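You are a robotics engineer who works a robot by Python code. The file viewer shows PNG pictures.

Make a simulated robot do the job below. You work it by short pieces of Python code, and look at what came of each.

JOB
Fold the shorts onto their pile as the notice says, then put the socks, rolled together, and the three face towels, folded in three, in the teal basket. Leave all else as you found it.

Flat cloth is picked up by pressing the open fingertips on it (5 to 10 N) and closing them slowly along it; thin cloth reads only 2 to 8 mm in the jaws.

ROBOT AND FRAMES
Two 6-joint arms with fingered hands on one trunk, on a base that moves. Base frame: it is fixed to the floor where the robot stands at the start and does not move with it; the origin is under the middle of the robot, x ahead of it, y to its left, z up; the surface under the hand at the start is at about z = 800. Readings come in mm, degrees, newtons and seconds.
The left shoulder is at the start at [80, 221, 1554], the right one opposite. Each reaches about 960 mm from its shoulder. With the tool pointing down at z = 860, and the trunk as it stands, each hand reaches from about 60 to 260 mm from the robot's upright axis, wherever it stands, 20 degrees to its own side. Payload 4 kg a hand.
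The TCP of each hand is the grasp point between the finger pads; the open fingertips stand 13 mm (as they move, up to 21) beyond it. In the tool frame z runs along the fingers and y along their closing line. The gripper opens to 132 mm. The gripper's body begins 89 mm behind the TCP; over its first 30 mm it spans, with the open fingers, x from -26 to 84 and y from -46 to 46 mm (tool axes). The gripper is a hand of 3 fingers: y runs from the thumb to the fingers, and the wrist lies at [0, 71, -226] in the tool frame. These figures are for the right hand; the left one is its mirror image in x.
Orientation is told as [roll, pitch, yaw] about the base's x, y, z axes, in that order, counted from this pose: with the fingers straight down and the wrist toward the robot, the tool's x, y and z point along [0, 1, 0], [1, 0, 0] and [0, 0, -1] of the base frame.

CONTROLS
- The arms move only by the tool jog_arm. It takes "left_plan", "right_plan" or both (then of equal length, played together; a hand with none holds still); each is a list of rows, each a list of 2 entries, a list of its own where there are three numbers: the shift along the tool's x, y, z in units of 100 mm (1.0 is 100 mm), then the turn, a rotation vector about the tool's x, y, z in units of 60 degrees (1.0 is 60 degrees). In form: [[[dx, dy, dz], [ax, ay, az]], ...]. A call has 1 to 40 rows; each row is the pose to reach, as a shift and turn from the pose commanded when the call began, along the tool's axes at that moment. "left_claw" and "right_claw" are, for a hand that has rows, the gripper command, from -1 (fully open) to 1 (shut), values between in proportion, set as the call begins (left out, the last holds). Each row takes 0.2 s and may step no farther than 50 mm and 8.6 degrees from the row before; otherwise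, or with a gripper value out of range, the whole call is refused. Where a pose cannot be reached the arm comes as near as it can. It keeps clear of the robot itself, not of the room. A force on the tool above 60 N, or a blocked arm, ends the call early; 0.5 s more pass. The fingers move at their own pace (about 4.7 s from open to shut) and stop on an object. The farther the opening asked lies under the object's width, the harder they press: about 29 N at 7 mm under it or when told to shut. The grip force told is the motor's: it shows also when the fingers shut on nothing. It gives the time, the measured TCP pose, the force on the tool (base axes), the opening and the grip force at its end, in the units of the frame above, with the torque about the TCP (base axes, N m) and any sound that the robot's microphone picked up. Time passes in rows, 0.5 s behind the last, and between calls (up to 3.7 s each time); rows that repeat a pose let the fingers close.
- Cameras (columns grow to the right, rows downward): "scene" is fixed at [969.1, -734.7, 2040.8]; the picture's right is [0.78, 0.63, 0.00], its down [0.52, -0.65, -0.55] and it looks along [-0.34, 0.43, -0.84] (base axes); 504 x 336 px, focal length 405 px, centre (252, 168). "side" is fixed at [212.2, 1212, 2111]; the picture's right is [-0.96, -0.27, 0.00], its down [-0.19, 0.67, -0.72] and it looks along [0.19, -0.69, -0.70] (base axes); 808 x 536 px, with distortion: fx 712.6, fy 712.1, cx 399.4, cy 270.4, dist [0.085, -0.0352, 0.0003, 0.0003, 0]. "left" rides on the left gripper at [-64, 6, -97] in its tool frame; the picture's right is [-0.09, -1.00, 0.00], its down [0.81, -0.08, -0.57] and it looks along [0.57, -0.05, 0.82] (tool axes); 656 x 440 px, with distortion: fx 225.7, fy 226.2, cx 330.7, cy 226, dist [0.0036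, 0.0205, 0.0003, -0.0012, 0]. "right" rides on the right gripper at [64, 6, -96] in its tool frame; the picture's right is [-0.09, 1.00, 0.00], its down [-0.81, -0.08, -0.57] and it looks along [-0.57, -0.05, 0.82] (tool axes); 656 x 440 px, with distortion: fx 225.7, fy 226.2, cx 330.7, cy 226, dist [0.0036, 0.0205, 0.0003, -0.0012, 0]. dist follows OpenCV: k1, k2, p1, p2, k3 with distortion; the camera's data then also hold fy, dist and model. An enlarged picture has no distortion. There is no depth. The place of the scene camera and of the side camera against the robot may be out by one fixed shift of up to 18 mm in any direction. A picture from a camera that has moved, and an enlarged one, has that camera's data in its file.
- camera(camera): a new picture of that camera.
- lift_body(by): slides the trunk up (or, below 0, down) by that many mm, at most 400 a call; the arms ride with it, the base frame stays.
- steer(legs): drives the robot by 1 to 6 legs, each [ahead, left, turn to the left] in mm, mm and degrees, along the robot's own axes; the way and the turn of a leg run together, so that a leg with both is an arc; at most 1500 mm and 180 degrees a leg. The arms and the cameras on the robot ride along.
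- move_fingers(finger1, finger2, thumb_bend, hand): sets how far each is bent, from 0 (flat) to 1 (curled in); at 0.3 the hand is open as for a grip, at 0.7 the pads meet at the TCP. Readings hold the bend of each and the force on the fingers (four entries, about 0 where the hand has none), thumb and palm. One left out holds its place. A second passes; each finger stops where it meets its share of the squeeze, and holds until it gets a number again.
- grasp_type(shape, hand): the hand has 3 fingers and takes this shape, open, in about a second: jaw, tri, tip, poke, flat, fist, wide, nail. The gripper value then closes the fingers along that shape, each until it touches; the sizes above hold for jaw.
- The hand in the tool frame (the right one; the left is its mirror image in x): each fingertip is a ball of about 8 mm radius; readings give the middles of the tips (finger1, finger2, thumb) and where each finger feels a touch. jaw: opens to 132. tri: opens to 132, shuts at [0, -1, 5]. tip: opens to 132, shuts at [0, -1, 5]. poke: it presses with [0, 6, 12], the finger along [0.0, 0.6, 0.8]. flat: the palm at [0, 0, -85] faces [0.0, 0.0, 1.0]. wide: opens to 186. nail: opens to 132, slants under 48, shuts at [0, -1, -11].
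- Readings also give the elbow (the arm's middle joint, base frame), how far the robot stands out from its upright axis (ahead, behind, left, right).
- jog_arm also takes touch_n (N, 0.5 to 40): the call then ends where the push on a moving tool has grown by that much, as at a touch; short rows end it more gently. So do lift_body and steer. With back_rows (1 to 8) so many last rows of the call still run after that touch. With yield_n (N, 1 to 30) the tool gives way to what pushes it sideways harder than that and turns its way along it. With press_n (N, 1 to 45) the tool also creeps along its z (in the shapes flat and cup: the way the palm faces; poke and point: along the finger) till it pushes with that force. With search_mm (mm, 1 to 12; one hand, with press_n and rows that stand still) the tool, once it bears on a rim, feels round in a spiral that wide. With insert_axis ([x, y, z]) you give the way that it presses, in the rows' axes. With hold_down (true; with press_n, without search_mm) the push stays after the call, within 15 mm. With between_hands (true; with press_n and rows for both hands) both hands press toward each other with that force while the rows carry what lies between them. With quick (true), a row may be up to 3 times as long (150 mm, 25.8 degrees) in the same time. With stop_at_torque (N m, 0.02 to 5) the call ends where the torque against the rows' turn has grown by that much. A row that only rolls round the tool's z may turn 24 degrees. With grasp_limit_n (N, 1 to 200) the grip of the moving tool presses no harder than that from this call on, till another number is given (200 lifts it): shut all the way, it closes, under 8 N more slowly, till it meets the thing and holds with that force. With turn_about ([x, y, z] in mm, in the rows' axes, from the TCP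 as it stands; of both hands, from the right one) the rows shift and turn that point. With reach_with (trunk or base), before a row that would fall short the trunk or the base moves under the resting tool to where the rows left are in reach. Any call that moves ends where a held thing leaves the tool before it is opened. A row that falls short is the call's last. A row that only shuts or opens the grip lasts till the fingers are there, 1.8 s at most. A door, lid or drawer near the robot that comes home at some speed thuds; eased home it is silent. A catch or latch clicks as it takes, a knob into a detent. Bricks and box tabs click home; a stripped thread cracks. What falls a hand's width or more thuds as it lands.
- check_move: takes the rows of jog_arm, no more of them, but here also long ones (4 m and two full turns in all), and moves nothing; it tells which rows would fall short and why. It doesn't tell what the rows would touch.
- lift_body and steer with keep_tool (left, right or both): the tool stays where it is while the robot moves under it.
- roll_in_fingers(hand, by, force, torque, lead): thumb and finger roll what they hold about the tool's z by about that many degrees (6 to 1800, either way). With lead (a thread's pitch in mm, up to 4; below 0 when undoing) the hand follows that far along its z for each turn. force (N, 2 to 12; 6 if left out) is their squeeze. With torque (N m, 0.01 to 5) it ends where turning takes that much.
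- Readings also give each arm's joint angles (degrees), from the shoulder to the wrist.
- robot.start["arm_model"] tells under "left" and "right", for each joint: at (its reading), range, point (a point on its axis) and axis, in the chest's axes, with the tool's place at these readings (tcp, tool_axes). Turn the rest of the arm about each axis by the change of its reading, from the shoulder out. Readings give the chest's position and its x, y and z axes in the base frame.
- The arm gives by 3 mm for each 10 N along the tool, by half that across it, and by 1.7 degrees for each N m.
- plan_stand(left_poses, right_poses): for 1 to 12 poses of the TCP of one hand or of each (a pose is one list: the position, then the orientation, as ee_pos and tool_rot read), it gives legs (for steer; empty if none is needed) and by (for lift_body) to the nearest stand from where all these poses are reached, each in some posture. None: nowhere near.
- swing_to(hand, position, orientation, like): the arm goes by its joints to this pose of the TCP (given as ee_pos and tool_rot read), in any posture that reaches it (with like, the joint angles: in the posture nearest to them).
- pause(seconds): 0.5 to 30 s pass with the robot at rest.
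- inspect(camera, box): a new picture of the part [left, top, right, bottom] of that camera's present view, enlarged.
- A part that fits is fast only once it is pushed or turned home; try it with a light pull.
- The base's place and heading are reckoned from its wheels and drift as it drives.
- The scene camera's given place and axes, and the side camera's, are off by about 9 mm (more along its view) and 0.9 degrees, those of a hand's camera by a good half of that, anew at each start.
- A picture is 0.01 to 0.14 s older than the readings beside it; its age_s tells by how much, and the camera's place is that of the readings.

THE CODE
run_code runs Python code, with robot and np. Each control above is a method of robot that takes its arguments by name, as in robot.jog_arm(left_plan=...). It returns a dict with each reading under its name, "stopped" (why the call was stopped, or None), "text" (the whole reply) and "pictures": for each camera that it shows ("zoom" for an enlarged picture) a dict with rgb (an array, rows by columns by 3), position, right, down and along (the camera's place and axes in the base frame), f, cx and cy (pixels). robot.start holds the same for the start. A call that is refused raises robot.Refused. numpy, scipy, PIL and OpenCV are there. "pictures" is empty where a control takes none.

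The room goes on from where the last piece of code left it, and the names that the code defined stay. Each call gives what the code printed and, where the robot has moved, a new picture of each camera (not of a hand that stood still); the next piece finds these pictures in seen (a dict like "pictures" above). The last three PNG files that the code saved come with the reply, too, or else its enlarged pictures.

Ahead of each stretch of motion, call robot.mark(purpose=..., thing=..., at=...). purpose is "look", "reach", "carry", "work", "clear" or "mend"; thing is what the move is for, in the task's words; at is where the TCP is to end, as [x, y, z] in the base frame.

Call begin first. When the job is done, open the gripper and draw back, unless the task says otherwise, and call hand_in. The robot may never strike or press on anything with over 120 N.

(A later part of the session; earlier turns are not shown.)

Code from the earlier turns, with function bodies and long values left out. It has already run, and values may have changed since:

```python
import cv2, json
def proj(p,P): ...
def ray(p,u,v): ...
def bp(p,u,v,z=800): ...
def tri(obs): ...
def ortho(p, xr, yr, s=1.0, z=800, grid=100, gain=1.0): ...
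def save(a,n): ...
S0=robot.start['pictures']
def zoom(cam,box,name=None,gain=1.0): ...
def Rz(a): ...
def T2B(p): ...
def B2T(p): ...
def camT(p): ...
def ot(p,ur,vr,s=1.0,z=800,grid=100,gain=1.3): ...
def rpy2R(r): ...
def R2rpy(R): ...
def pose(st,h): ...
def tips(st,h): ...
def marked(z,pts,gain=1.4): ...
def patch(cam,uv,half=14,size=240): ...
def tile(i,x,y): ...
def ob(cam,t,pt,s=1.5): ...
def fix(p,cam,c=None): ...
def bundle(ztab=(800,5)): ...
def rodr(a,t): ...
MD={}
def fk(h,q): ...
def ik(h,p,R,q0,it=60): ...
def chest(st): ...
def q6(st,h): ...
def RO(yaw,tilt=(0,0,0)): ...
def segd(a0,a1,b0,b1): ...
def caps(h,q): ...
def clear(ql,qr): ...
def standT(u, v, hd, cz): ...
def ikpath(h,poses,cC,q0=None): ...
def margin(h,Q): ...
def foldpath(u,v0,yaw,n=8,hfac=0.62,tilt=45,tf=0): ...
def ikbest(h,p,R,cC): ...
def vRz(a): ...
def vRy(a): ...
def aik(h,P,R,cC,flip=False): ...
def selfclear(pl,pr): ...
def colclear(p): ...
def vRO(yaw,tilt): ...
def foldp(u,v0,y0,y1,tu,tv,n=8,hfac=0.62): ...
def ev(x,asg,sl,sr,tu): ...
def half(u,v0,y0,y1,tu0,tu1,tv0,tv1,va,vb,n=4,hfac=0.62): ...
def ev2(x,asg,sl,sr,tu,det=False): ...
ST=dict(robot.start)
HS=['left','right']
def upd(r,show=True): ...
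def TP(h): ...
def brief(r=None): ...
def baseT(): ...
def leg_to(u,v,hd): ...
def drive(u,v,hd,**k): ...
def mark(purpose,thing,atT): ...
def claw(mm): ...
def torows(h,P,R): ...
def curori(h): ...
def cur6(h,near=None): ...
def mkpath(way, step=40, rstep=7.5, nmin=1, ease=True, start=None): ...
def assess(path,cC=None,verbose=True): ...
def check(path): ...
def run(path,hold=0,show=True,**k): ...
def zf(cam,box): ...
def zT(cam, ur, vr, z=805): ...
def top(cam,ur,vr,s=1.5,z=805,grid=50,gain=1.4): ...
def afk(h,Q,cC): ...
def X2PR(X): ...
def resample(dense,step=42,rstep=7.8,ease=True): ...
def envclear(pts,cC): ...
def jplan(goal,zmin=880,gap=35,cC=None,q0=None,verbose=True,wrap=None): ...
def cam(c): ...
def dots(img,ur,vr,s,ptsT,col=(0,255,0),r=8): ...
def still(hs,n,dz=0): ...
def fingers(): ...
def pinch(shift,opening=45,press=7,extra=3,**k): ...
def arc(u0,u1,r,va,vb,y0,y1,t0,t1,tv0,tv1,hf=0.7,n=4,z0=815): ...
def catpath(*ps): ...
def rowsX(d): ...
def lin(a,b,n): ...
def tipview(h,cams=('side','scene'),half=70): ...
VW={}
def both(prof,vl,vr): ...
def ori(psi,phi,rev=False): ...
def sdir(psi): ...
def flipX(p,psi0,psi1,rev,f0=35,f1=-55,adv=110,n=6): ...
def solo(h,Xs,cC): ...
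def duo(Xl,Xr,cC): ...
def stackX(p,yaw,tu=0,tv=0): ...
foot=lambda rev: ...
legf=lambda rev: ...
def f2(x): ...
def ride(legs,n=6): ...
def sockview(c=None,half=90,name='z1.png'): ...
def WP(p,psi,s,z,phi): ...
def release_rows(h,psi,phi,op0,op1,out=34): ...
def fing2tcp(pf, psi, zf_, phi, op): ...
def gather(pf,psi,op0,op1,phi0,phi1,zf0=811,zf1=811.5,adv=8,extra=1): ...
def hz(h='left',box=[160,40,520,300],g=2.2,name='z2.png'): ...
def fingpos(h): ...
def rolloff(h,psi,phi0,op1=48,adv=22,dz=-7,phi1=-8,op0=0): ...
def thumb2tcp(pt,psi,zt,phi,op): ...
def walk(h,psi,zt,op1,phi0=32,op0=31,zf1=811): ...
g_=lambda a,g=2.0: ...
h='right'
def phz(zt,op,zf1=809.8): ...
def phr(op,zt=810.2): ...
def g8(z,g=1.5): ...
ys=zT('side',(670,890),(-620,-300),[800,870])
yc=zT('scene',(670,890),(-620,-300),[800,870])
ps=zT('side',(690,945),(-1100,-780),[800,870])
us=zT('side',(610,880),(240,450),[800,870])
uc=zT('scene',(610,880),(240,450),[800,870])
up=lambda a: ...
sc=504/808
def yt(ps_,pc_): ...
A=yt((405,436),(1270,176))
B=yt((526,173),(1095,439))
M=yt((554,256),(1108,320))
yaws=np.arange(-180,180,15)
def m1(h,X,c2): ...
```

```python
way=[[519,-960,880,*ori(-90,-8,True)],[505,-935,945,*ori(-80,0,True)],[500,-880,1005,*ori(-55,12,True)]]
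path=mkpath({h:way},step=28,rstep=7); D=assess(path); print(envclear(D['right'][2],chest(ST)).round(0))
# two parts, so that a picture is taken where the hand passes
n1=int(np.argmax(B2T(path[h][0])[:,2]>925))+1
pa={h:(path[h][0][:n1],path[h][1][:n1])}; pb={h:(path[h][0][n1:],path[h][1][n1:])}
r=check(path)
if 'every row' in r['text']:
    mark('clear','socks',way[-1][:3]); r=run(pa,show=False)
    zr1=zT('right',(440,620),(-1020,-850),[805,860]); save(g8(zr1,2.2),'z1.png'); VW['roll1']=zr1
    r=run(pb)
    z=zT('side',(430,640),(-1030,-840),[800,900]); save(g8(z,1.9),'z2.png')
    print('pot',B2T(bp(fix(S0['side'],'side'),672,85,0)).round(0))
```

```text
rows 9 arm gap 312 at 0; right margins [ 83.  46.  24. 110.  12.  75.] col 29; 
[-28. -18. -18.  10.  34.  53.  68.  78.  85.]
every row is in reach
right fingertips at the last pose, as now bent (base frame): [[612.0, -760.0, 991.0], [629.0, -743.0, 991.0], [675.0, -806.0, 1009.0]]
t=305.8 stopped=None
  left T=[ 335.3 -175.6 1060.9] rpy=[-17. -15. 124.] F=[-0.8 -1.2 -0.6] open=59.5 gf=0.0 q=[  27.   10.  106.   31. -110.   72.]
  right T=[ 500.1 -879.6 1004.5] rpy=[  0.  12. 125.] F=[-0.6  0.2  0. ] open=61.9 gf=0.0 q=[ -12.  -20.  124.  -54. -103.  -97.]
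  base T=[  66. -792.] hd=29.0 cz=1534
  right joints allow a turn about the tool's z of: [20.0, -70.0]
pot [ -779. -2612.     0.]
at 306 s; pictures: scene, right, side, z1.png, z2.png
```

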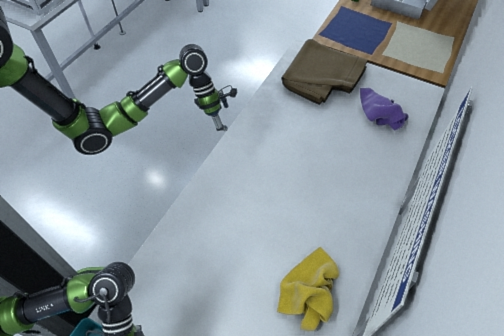

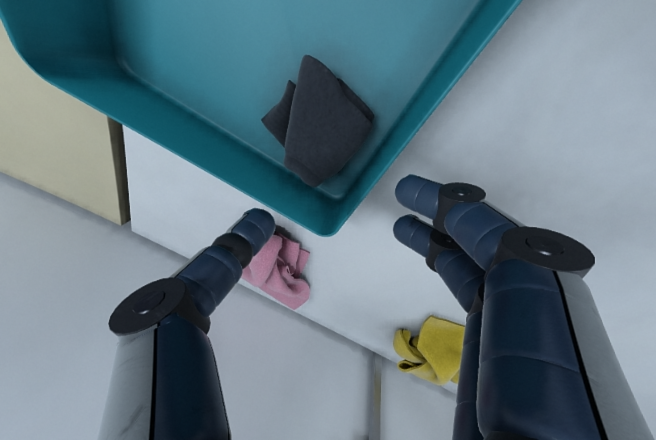

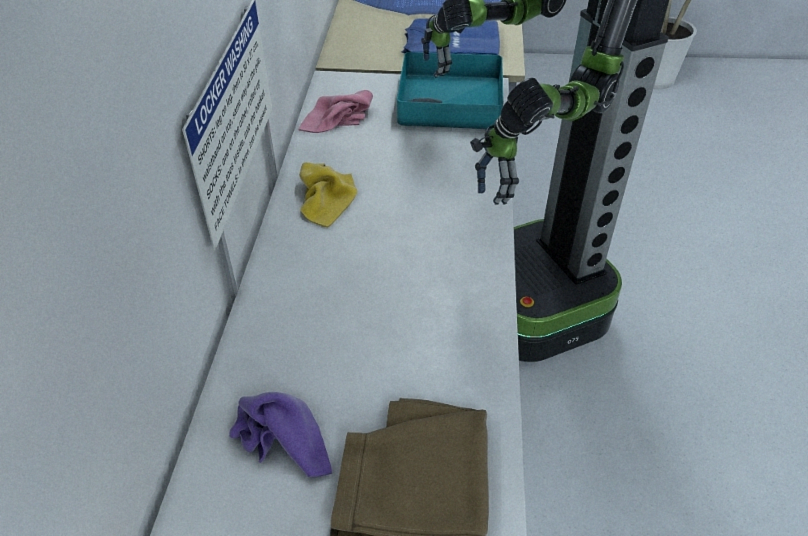

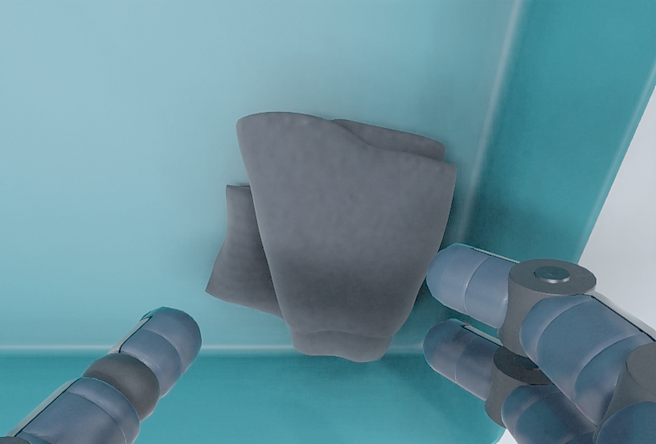

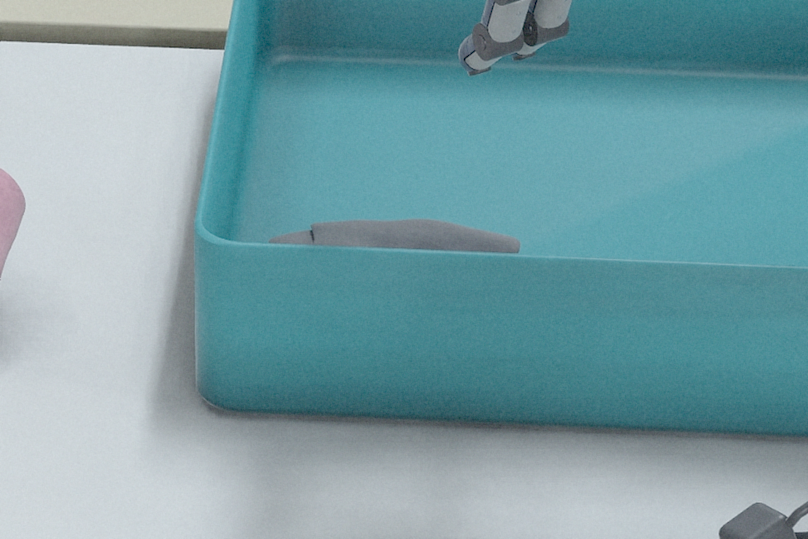

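```python
zr2=zf('right',[240,40,400,200]); save(g8(zr2,2.2),'z1.png'); VW['roll2']=zr2
pr=zf('right',[225,215,335,320]); save(g8(pr,1.3),'z2.png'); VW['pink_r']=pr
a=ot(zr2,(420,620),(-1030,-840),3,825,50,2.0); b=ot(yc,(660,900),(-620,-290),2.5,806,50,1.0)
H=max(a.shape[0],b.shape[0]); pad=lambda x: np.pad(x,((0,H-x.shape[0]),(0,0),(0,0)))
save(np.hstack([pad(a),pad(b)]),'z3.png')
def T6(u,v,z,yaw,ph,lat=0): return [u,v,z,yaw,lat,-ph]
def evalseq(stand,cz,seq,show=True):
    c2=standT(*stand,cz); worst=99
    for nm,Xl,Xr in seq:
        a=aik('left',*X2PR(Xl),c2); b=aik('right',*X2PR(Xr),c2); g=selfclear(a[2],b[2])[0]
        worst=min(worst,a[1].min(),b[1].min())
        if show: print('%-8s L %3.0f(J%d) R %3.0f(J%d) gap %3.0f col %3.0f env %3.0f'%(nm,a[1].min(),a[1][0].argmin()+1,b[1].min(),b[1][0].argmin()+1,g,min(colclear(a[2])[0],colclear(b[2])[0]),min(envclear(a[2],c2)[0],envclear(b[2],c2)[0])),a[0][0].round(0),b[0][0].round(0))
    return worst
def yseq(vc=-450,yl=145,yr=160):
    return [('grasp',T6(764,-345,817,135,5),T6(733,-553,817,172,5)),('hang',T6(620,vc+112,1110,yl,35),T6(620,vc-112,1110,yr,35)),
     ('lay',T6(470,vc+112,890,yl,15),T6(470,vc-112,890,yr,15)),('fold1',T6(535,vc+112,830,yl,-40),T6(535,vc-112,830,yr,-40)),
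     ('scoop',T6(470,vc+75,818,yl,33),T6(470,vc-75,818,yr,33)),('top',T6(540,vc+75,885,yl,-10),T6(540,vc-75,885,yr,-10)),('flip',T6(625,vc+75,838,yl,-42),T6(625,vc-75,838,yr,-42))]
for st,cz in [((120,-450,0),1414),((120,-450,0),1380),((130,-490,10),1400)]:
    print(st,cz); evalseq(st,cz,yseq())
```

```text
(120, -450, 0) 1414
grasp    L  40(J6) R  23(J6) gap 106 col 147 env  -1 [ -8.  19.  72.  28. -55. 132.] [ -16.   12.   80.  -21.  -52. -149.]
hang     L   3(J3) R   6(J3) gap 120 col  91 env 168 [-16.  -7. 144.   8. -66. 154.] [ -29.   -5.  141.  -43.  -73. -139.]
lay      L   8(J6) R  18(J3) gap 120 col  77 env  72 [-24. -33. 132.   4. -45. 164.] [ -42.  -28.  129.  -47.  -71. -112.]
fold1    L   8(J6) R  15(J5) gap 120 col 140 env  12 [ -9.   9.  85.  22. -96. 164.] [ -17.   10.   85.  -12. -100. -149.]
scoop    L  31(J2) R  39(J2) gap  46 col 105 env   0 [ -47.  -35.  113.  -66.  -24. -126.] [-62. -27. 108. -74. -73. -74.]
top      L   6(J6) R  25(J5) gap  46 col  98 env  67 [-18.  -5. 115.  14. -80. 166.] [ -28.   -2.  112.  -25.  -90. -137.]
flip     L   8(J6) R  21(J5) gap  46 col 193 env  20 [-11.  27.  61.  23. -90. 164.] [ -18.   29.   58.  -11.  -94. -147.]
(120, -450, 0) 1380
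grasp    L  36(J6) R  21(J6) gap 106 col 147 env  -1 [ -8.  18.  78.  26. -60. 136.] [ -16.   12.   86.  -20.  -57. -151.]
hang     L   0(J3) R   4(J3) gap 120 col 106 env 139 [-16.  -2. 147.   7. -74. 155.] [ -29.   -0.  143.  -42.  -78. -144.]
lay      L   8(J6) R  13(J3) gap 120 col  77 env  72 [-24. -33. 137.   4. -51. 164.] [ -42.  -28.  134.  -45.  -75. -117.]
fold1    L   6(J6) R   9(J5) gap 120 col 141 env  12 [  -9.    9.   91.   23. -101.  166.] [ -17.   10.   90.  -12. -106. -150.]
scoop    L  28(J3) R  33(J3) gap  46 col 105 env   0 [ -47.  -36.  119.  -57.  -26. -137.] [-62. -29. 114. -72. -75. -79.]
top      L   4(J6) R  20(J5) gap  46 col 101 env  67 [-18.  -4. 119.  13. -86. 168.] [ -28.   -1.  116.  -25.  -95. -140.]
flip     L   6(J6) R  15(J5) gap  46 col 191 env  20 [-11.  26.  67.  23. -96. 166.] [ -18.   28.   65.  -11. -100. -148.]
(130, -490, 10) 1400
grasp    L  41(J3) R  27(J6) gap 106 col 132 env  -1 [-14.  23.  67.  30. -57. 129.] [ -11.    6.   90.  -23.  -57. -145.]
hang     L   5(J3) R   1(J3) gap 120 col  93 env 128 [-18.  -2. 142.  15. -70. 149.] [ -29.   -7.  146.  -51.  -80. -136.]
lay      L  15(J3) R  15(J3) gap 120 col  72 env  72 [-22. -30. 132.  16. -52. 149.] [ -47.  -31.  132.  -52.  -83. -103.]
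fold1    L  12(J6) R  10(J5) gap 120 col 126 env  12 [-15.  13.  82.  22. -98. 160.] [ -12.    5.   94.  -12. -105. -145.]
scoop    L   6(J6) R  27(J5) gap  46 col 102 env   0 [ -41.  -35.  115.  -32.  -13. -166.] [-67. -27. 110. -72. -88. -72.]
top      L  11(J6) R  20(J5) gap  46 col  96 env  67 [-22.  -2. 113.  16. -84. 161.] [ -26.   -6.  118.  -27.  -95. -132.]
flip     L  12(J6) R  14(J5) gap  46 col 178 env  20 [-18.  31.  55.  23. -91. 160.] [ -12.   21.   72.  -11. -101. -144.]
at 306 s; pictures: z1.png, z2.png, z3.png
```

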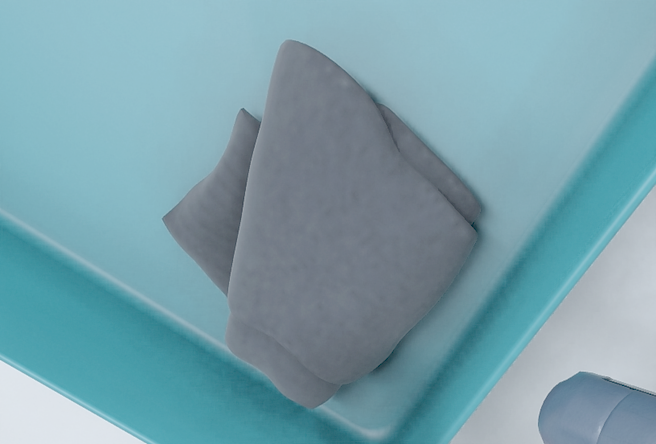

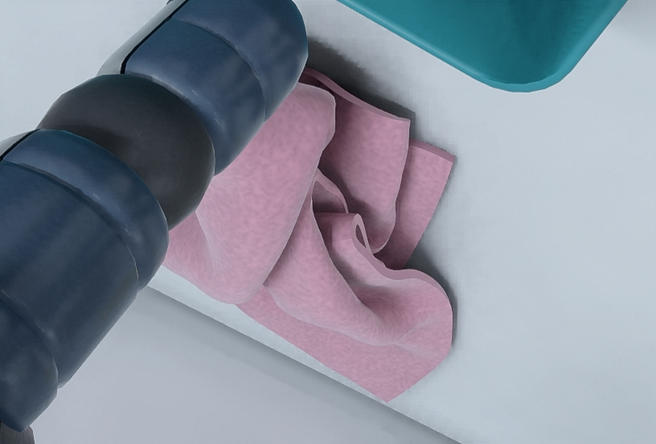

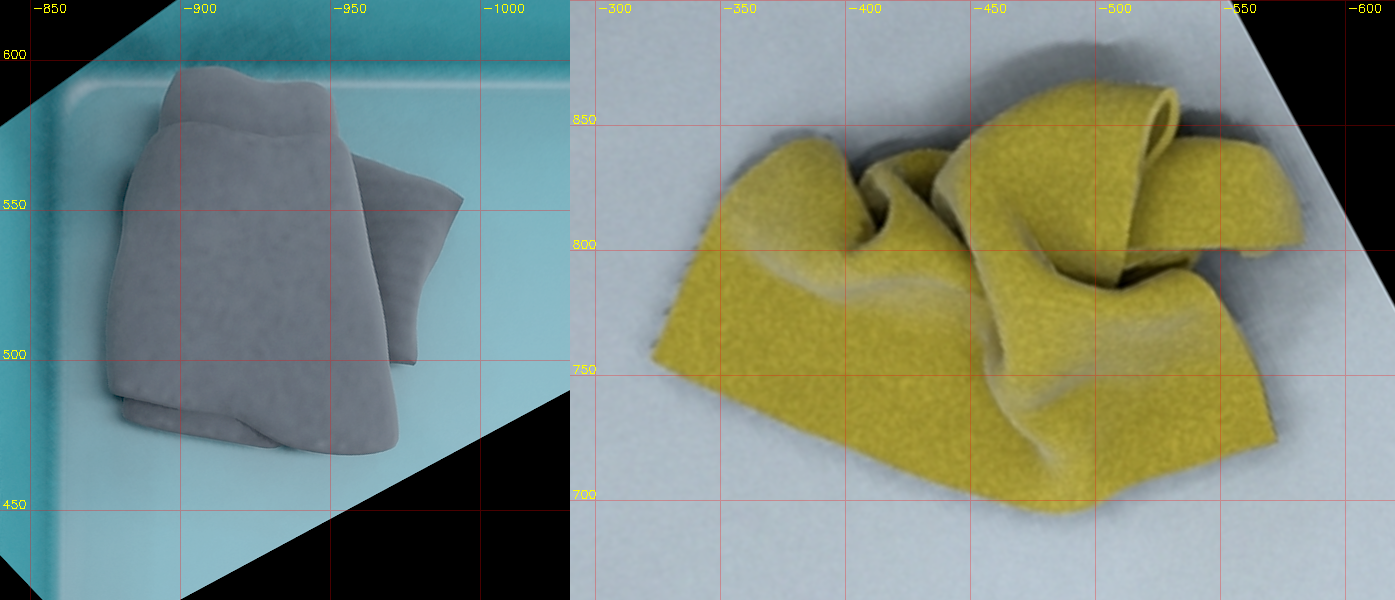

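```python
def yseq(vc=-445,yl=198,yr=162):
    return [('grasp',T6(768,-362,817,186,5),T6(735,-542,817,172,5)),('hang',T6(690,vc+106,1095,yl,25),T6(690,vc-106,1095,yr,25)),
     ('lay',T6(478,vc+106,885,yl,15),T6(478,vc-106,885,yr,15)),('fold1',T6(545,vc+106,830,yl,-40),T6(545,vc-106,830,yr,-40)),
     ('scoop',T6(485,vc+85,818,yl-5,33),T6(485,vc-85,818,yr+5,33)),('top',T6(555,vc+85,885,yl-5,-10),T6(555,vc-85,885,yr+5,-10)),('flip',T6(630,vc+85,838,yl-5,-42),T6(630,vc-85,838,yr+5,-42))]
evalseq((105,-445,0),1410,yseq())
lg=leg_to(105,-445,0); print(lg); ride([lg])
```

```text
grasp    L  23(J6) R  24(J6) gap  46 col 156 env  -1 [ -16.   21.   68.  -21.  -48. -149.] [ -16.   15.   77.  -21.  -52. -148.]
hang     L  22(J3) R  22(J3) gap  48 col 140 env 185 [ -21.   11.  125.  -31.  -78. -148.] [ -21.   11.  125.  -31.  -78. -148.]
lay      L  20(J3) R  20(J3) gap  48 col  95 env  67 [ -39.  -25.  127.  -44.  -68. -117.] [ -39.  -25.  127.  -44.  -68. -117.]
fold1    L  16(J5) R  16(J5) gap  48 col 152 env  12 [ -17.   14.   80.  -11.  -99. -151.] [ -17.   14.   80.  -11.  -99. -151.]
scoop    L  38(J2) R  38(J2) gap  18 col 108 env   0 [-52. -28. 109. -75. -59. -82.] [-52. -28. 108. -75. -59. -82.]
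top      L  25(J6) R  25(J6) gap  18 col 109 env  67 [ -24.    0.  110.  -19.  -86. -147.] [ -24.    0.  110.  -19.  -86. -147.]
flip     L  18(J6) R  18(J6) gap  18 col 202 env  20 [ -16.   31.   55.   -7.  -91. -154.] [ -16.   31.   55.   -7.  -91. -154.]
[126.29593928969147, 329.48760091779894, -29.000000000000004]
[  60. -733.   24.] [[381.0, -142.0, 1061.0], [485.0, -857.0, 1004.0]] [[188.0, -396.0], [397.0, -862.0], [324.0, -615.0]]
[  59. -675.   19.] [[428.0, -112.0, 1061.0], [473.0, -834.0, 1004.0]] [[215.0, -350.0], [384.0, -831.0], [333.0, -579.0]]
[  63. -616.   14.] [[479.0, -87.0, 1061.0], [462.0, -810.0, 1004.0]] [[246.0, -305.0], [374.0, -799.0], [344.0, -543.0]]
[  72. -558.   10.] [[531.0, -66.0, 1061.0], [453.0, -784.0, 1004.0]] [[281.0, -264.0], [367.0, -766.0], [358.0, -509.0]]
[  86. -501.    5.] [[585.0, -49.0, 1061.0], [447.0, -759.0, 1004.0]] [[319.0, -225.0], [362.0, -733.0], [375.0, -476.0]]
[ 105. -445.   -0.] [[640.0, -37.0, 1061.0], [442.0, -732.0, 1004.0]] [[360.0, -190.0], [360.0, -700.0], [395.0, -445.0]]
at 306 s; pictures: none, as the robot has not moved
```

```python
mark('reach','yellow face towel',[750,-450,817]); r=drive(105,-445,0)
goal={'left':T6(766,-364,1000,186,5),'right':T6(733,-542,1000,172,5)}
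path=jplan(goal,zmin=980,gap=40); r=check(path)
```

```text
t=308.6 stopped=None
  left T=[ 632.9  -31.9 1060.2] rpy=[-17. -15.  96.] F=[-1.5 -0.8 -0.8] open=59.5 gf=0.1 q=[  27.   10.  106.   31. -110.   72.]
  right T=[ 448.9 -731.8 1004.7] rpy=[ 0. 12. 97.] F=[-0.5  0.4  0.4] open=61.9 gf=0.0 q=[ -12.  -20.  124.  -53. -102.  -97.]
  base T=[ 110. -454.] hd=1.1 cz=1534
rows 36 arm gap 44 at 35; left margins [ 81.  68.  40. 133.   6.  18.] col 127; right margins [ 91.  47.  24. 111.  13.  20.] col 57; 
left goal q [ -17.   21.   79.  -18.  -58. -154.] env 117 [[636.0, -36.0, 1058.0], [656.0, -76.0, 1044.0], [673.0, -122.0, 1038.0], [692.0, -164.0, 1034.0], [710.0, -202.0, 1027.0], [726.0, -237.0, 1020.0], [737.0, -271.0, 1012.0], [745.0, -305.0, 1004.0], [755.0, -340.0, 1000.0]]
right goal q [ -16.   15.   88.  -19.  -61. -152.] env 137 [[454.0, -729.0, 1004.0], [490.0, -705.0, 1002.0], [526.0, -681.0, 1002.0], [561.0, -658.0, 1002.0], [594.0, -636.0, 1001.0], [625.0, -615.0, 1000.0], [655.0, -595.0, 1000.0], [685.0, -575.0, 999.0], [714.0, -555.0, 999.0]]
left hand would fall short: row 25, 26, 27, 28, 29, 30, 31, 32, 33, 34, 35, 36 (row 25: joint 6 at its end (1 is at the shoulder); short by 4.0 mm and 92.0 degrees; another posture of the arm reaches the last pose; with reach_with the robot looks for a place from which the rows are in reach)
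left fingertips at the last pose, as now bent (base frame): [[778.0, -224.0, 992.0], [785.0, -247.0, 992.0], [855.0, -214.0, 1000.0]]
right fingertips at the last pose, as now bent (base frame): [[778.0, -419.0, 992.0], [777.0, -395.0, 992.0], [856.0, -404.0, 1000.0]]
at 309 s; pictures: scene, right, left, side
```

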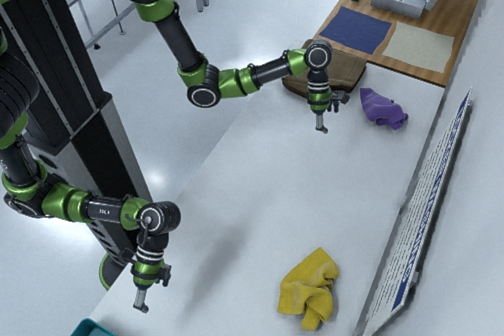

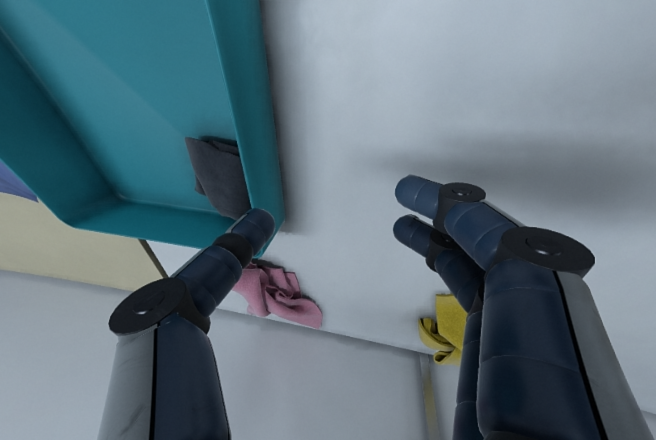

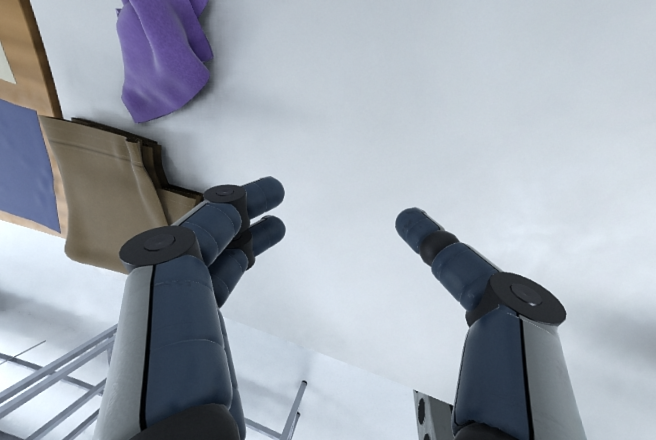

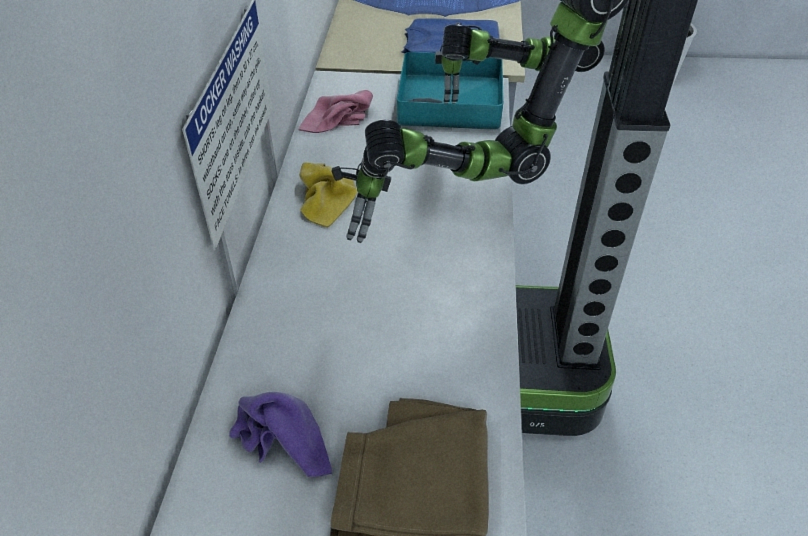

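```python
_torows0=torows
def torows(h,P,R):
    rows=_torows0(h,P,R); prev=np.zeros(3)
    for r_ in rows:
        v=np.array(r_[1]); n=np.linalg.norm(v)
        if n>1e-6:
            alt=v*(n-6)/n
            if np.linalg.norm(alt-prev)<np.linalg.norm(v-prev): v=alt
        r_[1]=v.tolist(); prev=v
    return rows
r=check(path)
```

```text
every row is in reach
left fingertips at the last pose, as now bent (base frame): [[778.0, -224.0, 992.0], [785.0, -247.0, 992.0], [855.0, -214.0, 1000.0]]
right fingertips at the last pose, as now bent (base frame): [[778.0, -419.0, 992.0], [777.0, -395.0, 992.0], [856.0, -404.0, 1000.0]]
at 309 s; pictures: scene, side
```

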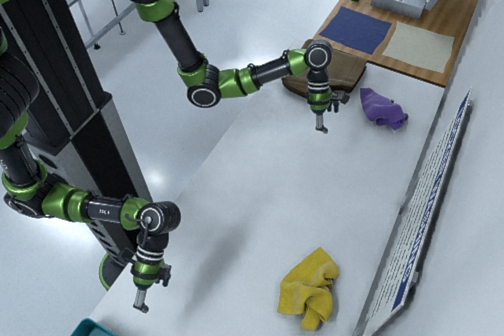

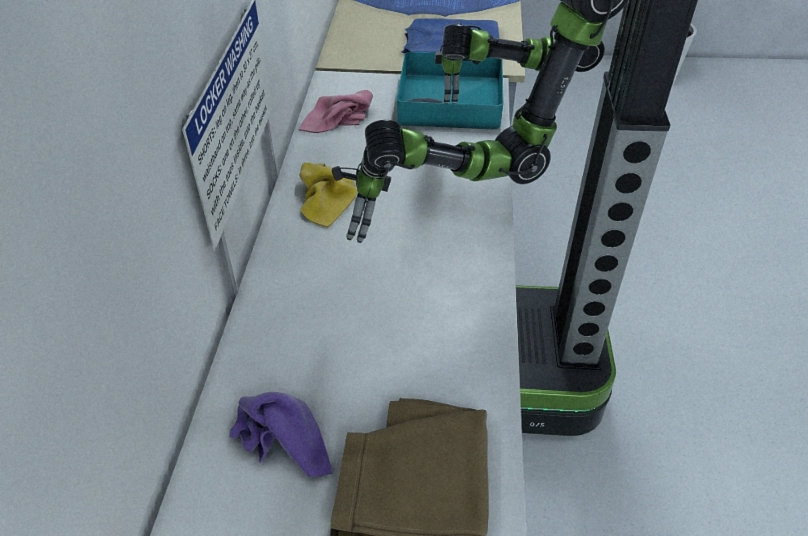

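```python
goal={'left':T6(751,-363,1000,186,4),'right':T6(720,-539,1000,172,4)}
path=jplan(goal,zmin=980,gap=40); r=check(path)
if 'every row' in r['text']:
    mark('reach','yellow face towel',[735,-450,817])
    r=run(path,left_claw=claw(40),right_claw=claw(40))
    if not r['stopped']: r=upd(robot.lift_body(by=-124))
    out=[]
    for h in HS:
        p=TP(h); ur,vr=(p[0]-70,p[0]+90),(p[1]-70,p[1]+70); z=zT(h,ur,vr,805); out.append(ot(z,ur,vr,4,806,20,1.3))
    save(np.hstack(out),'z1.png'); fingers()
```

```text
rows 36 arm gap 42 at 35; left margins [ 81.  68.  40. 133.   6.  18.] col 125; right margins [ 90.  47.  24. 111.  13.  20.] col 57; 
left goal q [ -17.   19.   82.  -18.  -60. -154.] env 130 [[635.0, -36.0, 1058.0], [654.0, -76.0, 1044.0], [669.0, -122.0, 1038.0], [686.0, -164.0, 1034.0], [703.0, -201.0, 1028.0], [717.0, -236.0, 1020.0], [726.0, -271.0, 1012.0], [732.0, -305.0, 1004.0], [741.0, -340.0, 1000.0]]
right goal q [ -17.   14.   90.  -19.  -63. -152.] env 138 [[453.0, -729.0, 1004.0], [488.0, -705.0, 1002.0], [523.0, -680.0, 1002.0], [556.0, -657.0, 1002.0], [587.0, -634.0, 1001.0], [617.0, -613.0, 1000.0], [646.0, -593.0, 1000.0], [674.0, -573.0, 999.0], [702.0, -552.0, 999.0]]
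every row is in reach
left fingertips at the last pose, as now bent (base frame): [[763.0, -225.0, 992.0], [770.0, -248.0, 993.0], [840.0, -216.0, 999.0]]
right fingertips at the last pose, as now bent (base frame): [[765.0, -418.0, 993.0], [764.0, -394.0, 993.0], [843.0, -403.0, 999.0]]
t=316.8 stopped=None
  left T=[ 750.6 -364.5 1000.5] rpy=[   0.    4. -174.] F=[-0.6  0.1 -0.3] open=39.5 gf=0.1 q=[ -17.   18.   83.  -18.  -61. -154.]
  right T=[ 719.4 -540.2  999.7] rpy=[ -0.   4. 172.] F=[-0.8 -0.2 -0.4] open=38.5 gf=0.0 q=[ -17.   13.   91.  -20.  -64. -152.]
  base T=[ 110. -454.] hd=1.1 cz=1534
  left joints allow a turn about the tool's z of: [10.0, -110.0] | right joints allow a turn about the tool's z of: [100.0, -10.0]
t=318.7 stopped=None
  left T=[ 750.4 -363.7  876.6] rpy=[   0.    4. -174.] F=[-0.3 -0.2 -0.2] open=39.5 gf=0.0 q=[ -17.   18.   84.  -17.  -61. -155.]
  right T=[ 719.3 -539.3  876.9] rpy=[ -0.   4. 172.] F=[-0.3  0.2  0.4] open=38.5 gf=0.0 q=[ -17.   13.   91.  -20.  -64. -152.]
  base T=[ 110. -454.] hd=1.1 cz=1409
left tips [[722.0, -354.0, 870.0], [724.0, -379.0, 870.0], [779.0, -361.0, 874.0]] ff [0.0, 0.0, 0.0, 0.0, 0.0, 0.0]
right tips [[690.0, -547.0, 870.0], [694.0, -524.0, 870.0], [747.0, -543.0, 875.0]] ff [0.0, 0.0, 0.0, 0.0, 0.0, 0.1]
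at 319 s; pictures: scene, right, left, side, z1.png
```

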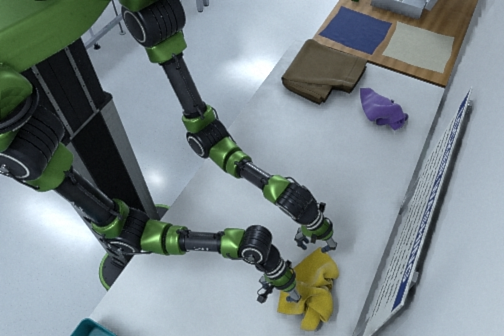

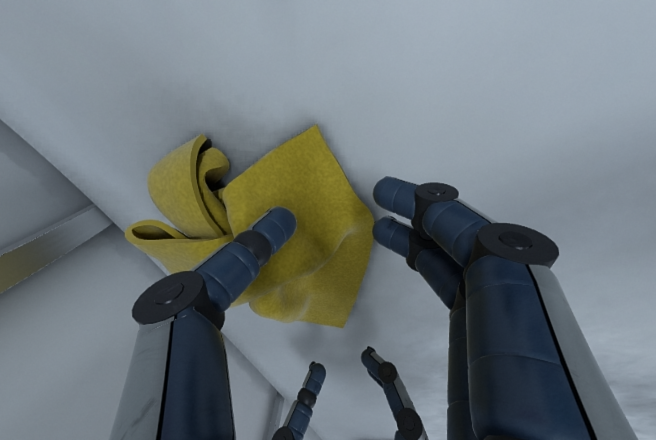

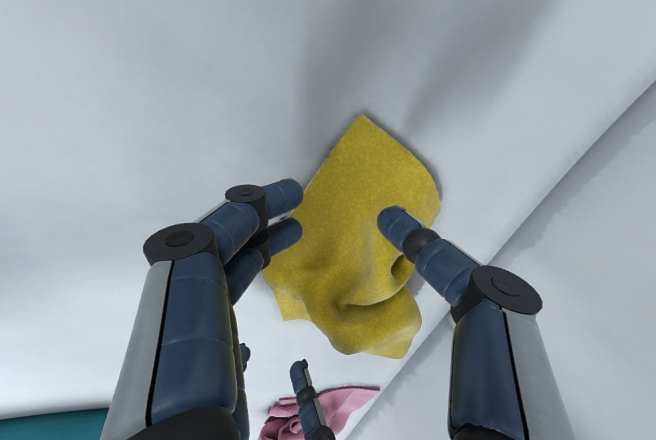

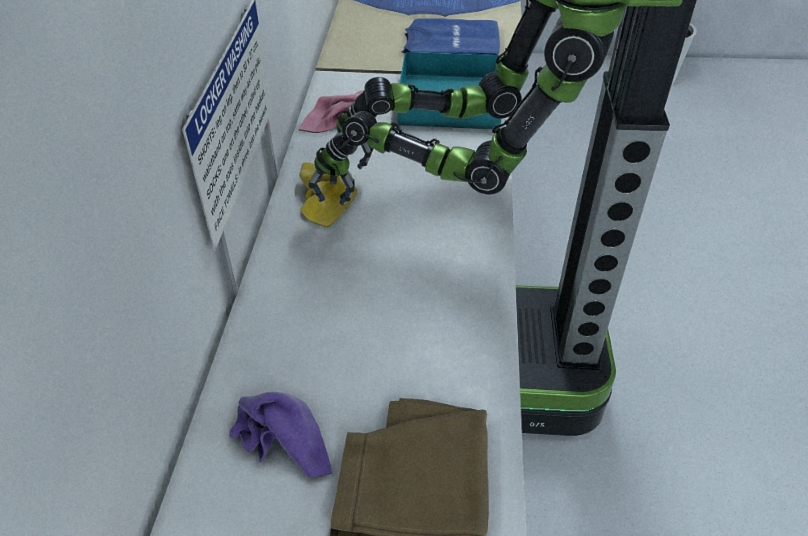

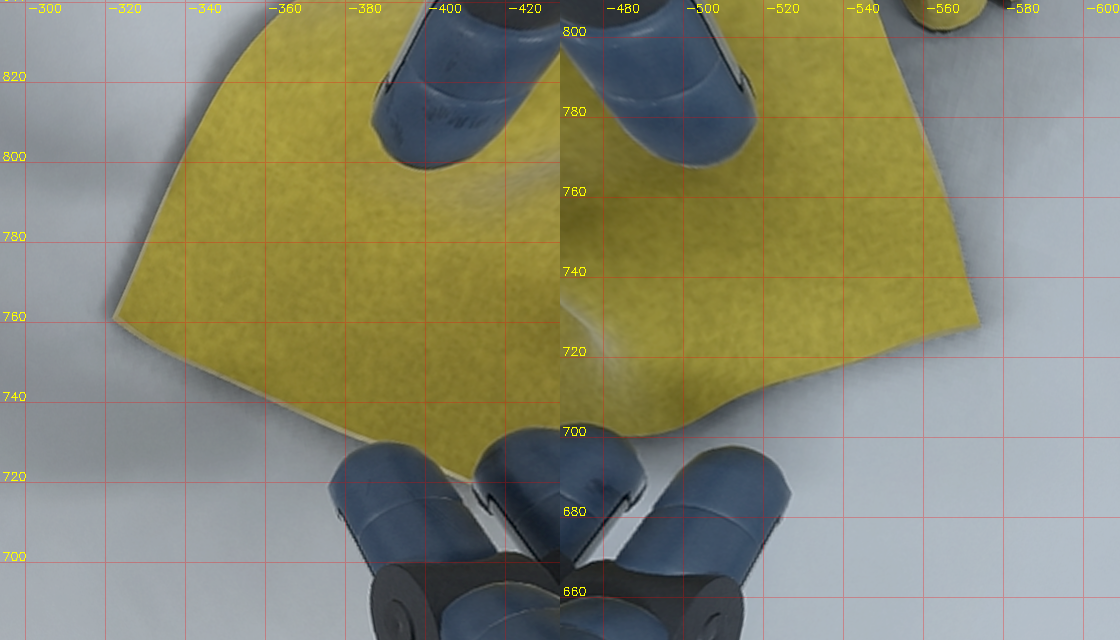

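```python
way={'left':[T6(748,-360,826,186,4)],'right':[T6(722,-543,826,172,4)]}
path=mkpath(way,step=18); mark('reach','yellow face towel',[735,-450,817]); r=run(path,show=False)
r=upd(robot.jog_arm(**still(HS,5,7),press_n=6)); fingers()
r=pinch({'left':17*sdir(6),'right':17*sdir(-8)},40,press=6,extra=2)
a=hz('left',[220,80,460,300],1.3); b=hz('right',[200,80,440,300],1.3); save(np.hstack([g8(a,1.3),g8(b,1.3)]),'z2.png')
```

```text
t=321.5 stopped=None
  left T=[ 749.  -360.   815.7] rpy=[   0.    4. -174.] F=[-1.5  0.6  7.6] open=39.5 gf=0.1 q=[ -17.   18.   73.  -19.  -51. -151.]
  right T=[ 722.5 -543.1  815.8] rpy=[ -1.   4. 172.] F=[-0.8 -0.5  5.8] open=39.5 gf=0.1 q=[ -16.   13.   80.  -21.  -54. -148.]
  base T=[ 109. -454.] hd=1.1 cz=1410
  left joints allow a turn about the tool's z of: [10.0, -120.0] | right joints allow a turn about the tool's z of: [330.0, -10.0]
left tips [[720.0, -351.0, 809.0], [723.0, -375.0, 809.0], [777.0, -357.0, 813.0]] ff [3.9, 3.5, 0.0, 0.1, 0.0, 0.1]
right tips [[693.0, -551.0, 809.0], [697.0, -528.0, 809.0], [751.0, -547.0, 813.0]] ff [4.7, 0.8, 0.0, 0.1, 0.1, 0.0]
t=324.3 stopped=None
  left T=[ 767.  -358.6  814.8] rpy=[   0.    4. -174.] F=[ 0.8 -0.7  4.6] open=0.0 gf=29.0 q=[ -16.   21.   69.  -19.  -49. -151.]
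  right T=[ 740.5 -545.1  815.6] rpy=[ -1.   4. 172.] F=[-0.3  0.1  5.2] open=0.0 gf=29.1 q=[ -16.   16.   77.  -20.  -53. -149.]
  base T=[ 110. -454.] hd=1.1 cz=1410
  left joints allow a turn about the tool's z of: [10.0, -100.0] | right joints allow a turn about the tool's z of: [330.0, -10.0]
left tips [[760.0, -347.0, 809.0], [763.0, -371.0, 810.0], [776.0, -358.0, 813.0]] ff [0.0, 0.0, 0.0, 0.0, 0.1, 0.1]
right tips [[735.0, -556.0, 810.0], [738.0, -532.0, 810.0], [750.0, -547.0, 814.0]] ff [0.0, 0.0, 0.1, 0.0, 0.1, 0.0]
at 324 s; pictures: scene, right, left, side, z2.png
```

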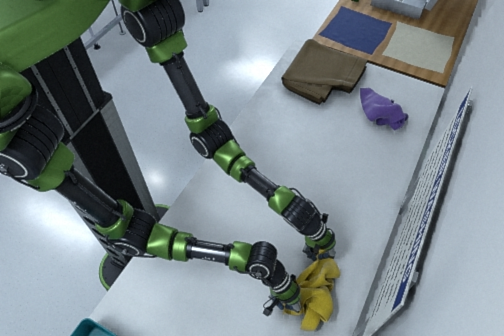

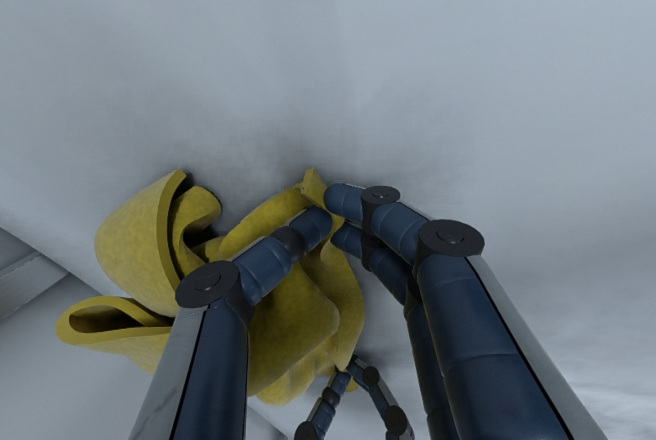

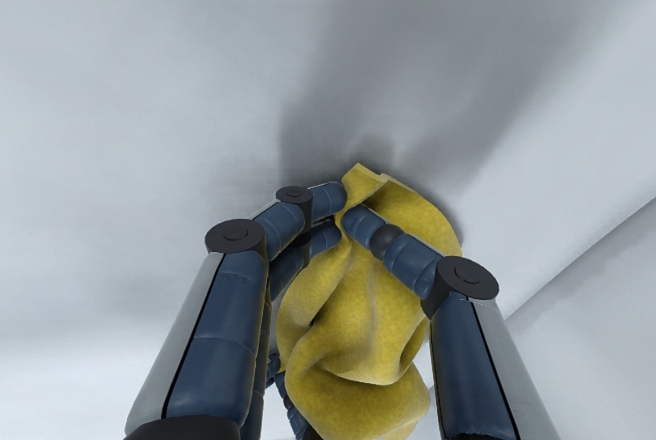

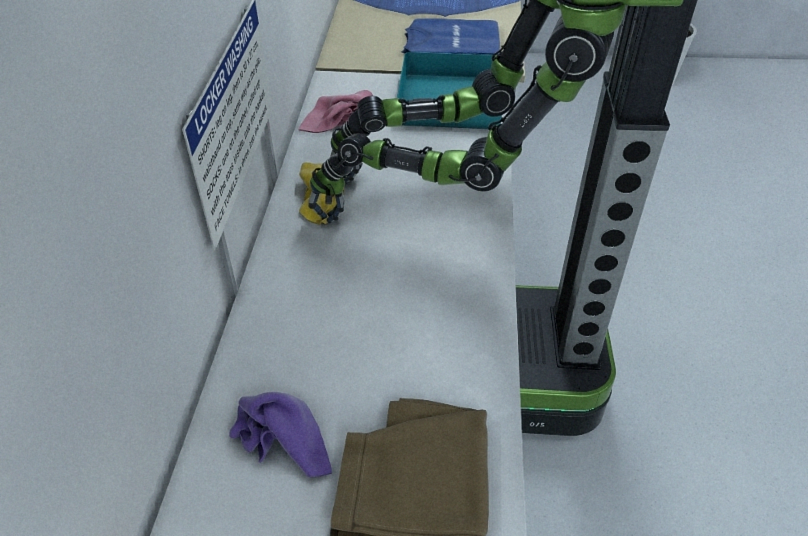

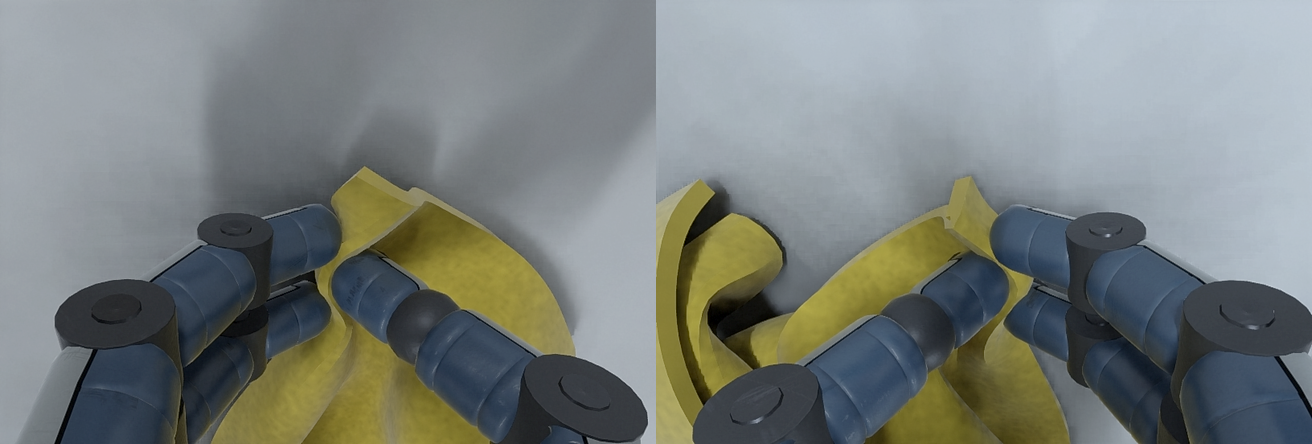

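```python
vc=-452
way={'left':[T6(760,-357,880,186,8),T6(735,vc+99,990,188,16),T6(700,vc+100,1100,190,25)],'right':[T6(740,-546,880,172,8),T6(728,vc-99,990,171,16),T6(700,vc-100,1100,170,25)]}
path=mkpath(way,step=32); assess(path); r=check(path)
if 'every row' in r['text']:
    mark('work','yellow face towel',[700,vc,1100]); r=run(path,hold=2)
    a=zT('side',(640,800),(-610,-300),[800,1120]); b=zT('scene',(640,800),(-610,-300),[800,1120]); save(np.hstack([g8(a,1.2),up(g8(b,1.2))]),'z1.png')
```

```text
rows 10 arm gap 52 at 0; left margins [ 86.  79.  23. 138.  39.  16.] col 144; right margins [ 87.  78.  22. 138.  39.  16.] col 143; 
every row is in reach
left fingertips at the last pose, as now bent (base frame): [[744.0, -213.0, 1090.0], [752.0, -236.0, 1092.0], [759.0, -220.0, 1099.0]]
right fingertips at the last pose, as now bent (base frame): [[784.0, -432.0, 1091.0], [784.0, -408.0, 1091.0], [796.0, -420.0, 1099.0]]
t=326.9 stopped=None
  left T=[ 699.7 -351.6 1097.7] rpy=[   5.   24. -169.] F=[-0.4 -1.9 -1.5] open=0.0 gf=28.5 q=[ -22.   12.  124.  -26.  -77. -156.]
  right T=[ 699.3 -551.8 1097.4] rpy=[ -4.  24. 170.] F=[-0.5  0.9 -1.1] open=0.0 gf=28.9 q=[ -20.   11.  126.  -25.  -76. -157.]
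  base T=[ 110. -454.] hd=1.1 cz=1410
  left joints allow a turn about the tool's z of: [10.0, -70.0] | right joints allow a turn about the tool's z of: [70.0, -10.0]
at 327 s; pictures: scene, right, left, side, z1.png
```

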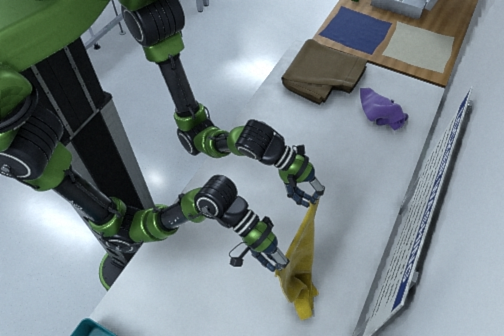

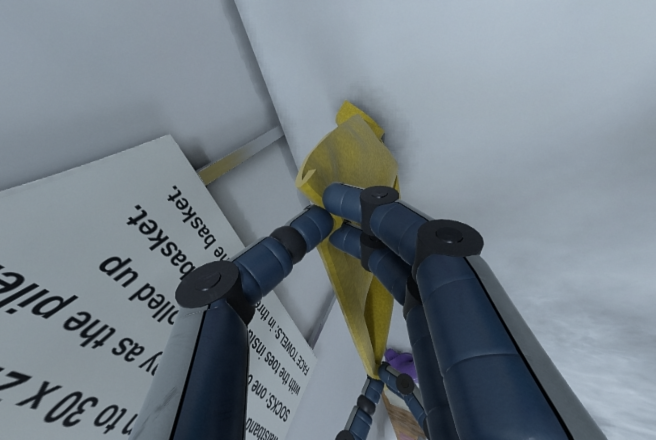

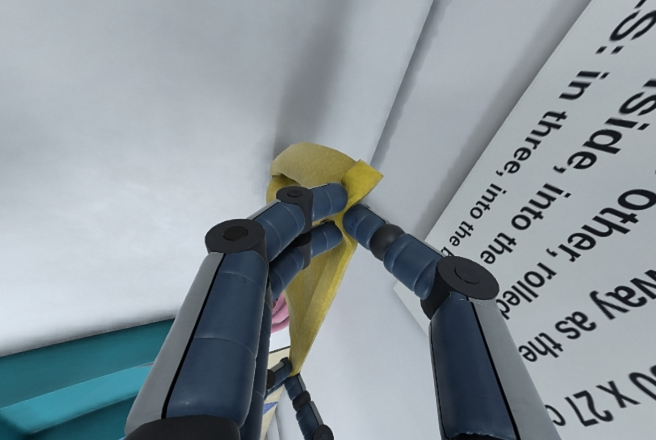

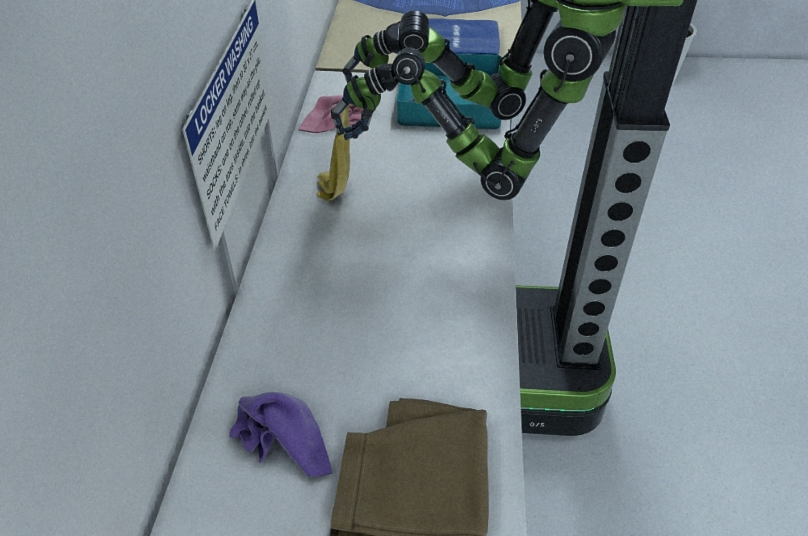

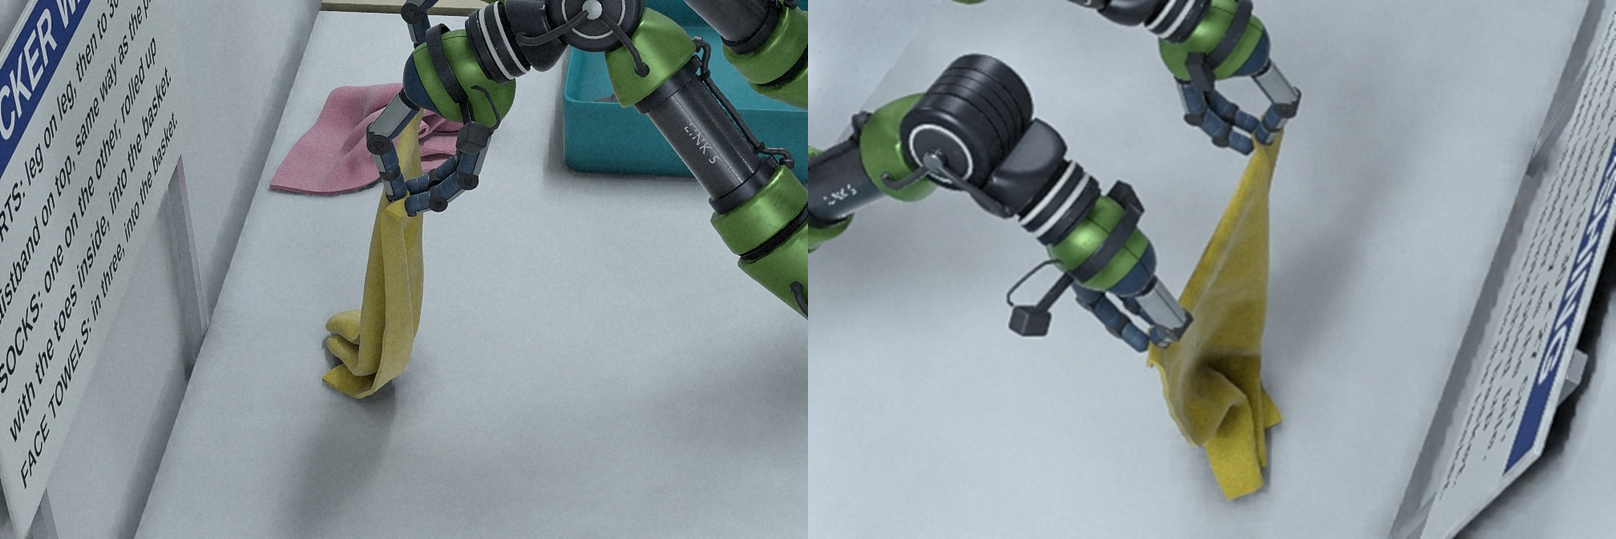

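```python
way={'left':[T6(715,vc+102,1195,191,33)],'right':[T6(715,vc-102,1195,169,33)]}
path=mkpath(way,step=32); assess(path); r=check(path)
if 'every row' in r['text']:
    mark('work','yellow face towel',[715,vc,1195]); r=run(path,hold=2)
    a=zT('side',(640,800),(-610,-300),[800,1220]); b=zT('scene',(640,800),(-610,-300),[800,1220]); save(np.hstack([g8(a,1.2),up(g8(b,1.2))]),'z1.png')
```

```text
rows 4 arm gap 56 at 0; left margins [ 85.  80.  18. 137.  35.  13.] col 148; right margins [ 87.  79.  17. 137.  35.  12.] col 147; 
every row is in reach
left fingertips at the last pose, as now bent (base frame): [[759.0, -209.0, 1187.0], [768.0, -231.0, 1190.0], [775.0, -215.0, 1198.0]]
right fingertips at the last pose, as now bent (base frame): [[802.0, -431.0, 1188.0], [802.0, -407.0, 1190.0], [810.0, -420.0, 1198.0]]
t=329.0 stopped=None
  left T=[ 715.4 -350.1 1196.2] rpy=[   7.   33. -167.] F=[-0.5 -4.5 -1.7] open=0.0 gf=28.5 q=[ -22.   20.  130.  -27.  -80. -160.]
  right T=[ 715.4 -553.  1196.2] rpy=[ -7.  33. 167.] F=[-0.6  2.  -1.7] open=0.0 gf=29.1 q=[ -21.   20.  131.  -28.  -81. -160.]
  base T=[ 110. -454.] hd=1.1 cz=1410
  left joints allow a turn about the tool's z of: [10.0, -70.0] | right joints allow a turn about the tool's z of: [70.0, -10.0]
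at 330 s; pictures: scene, right, left, side, z1.png
```

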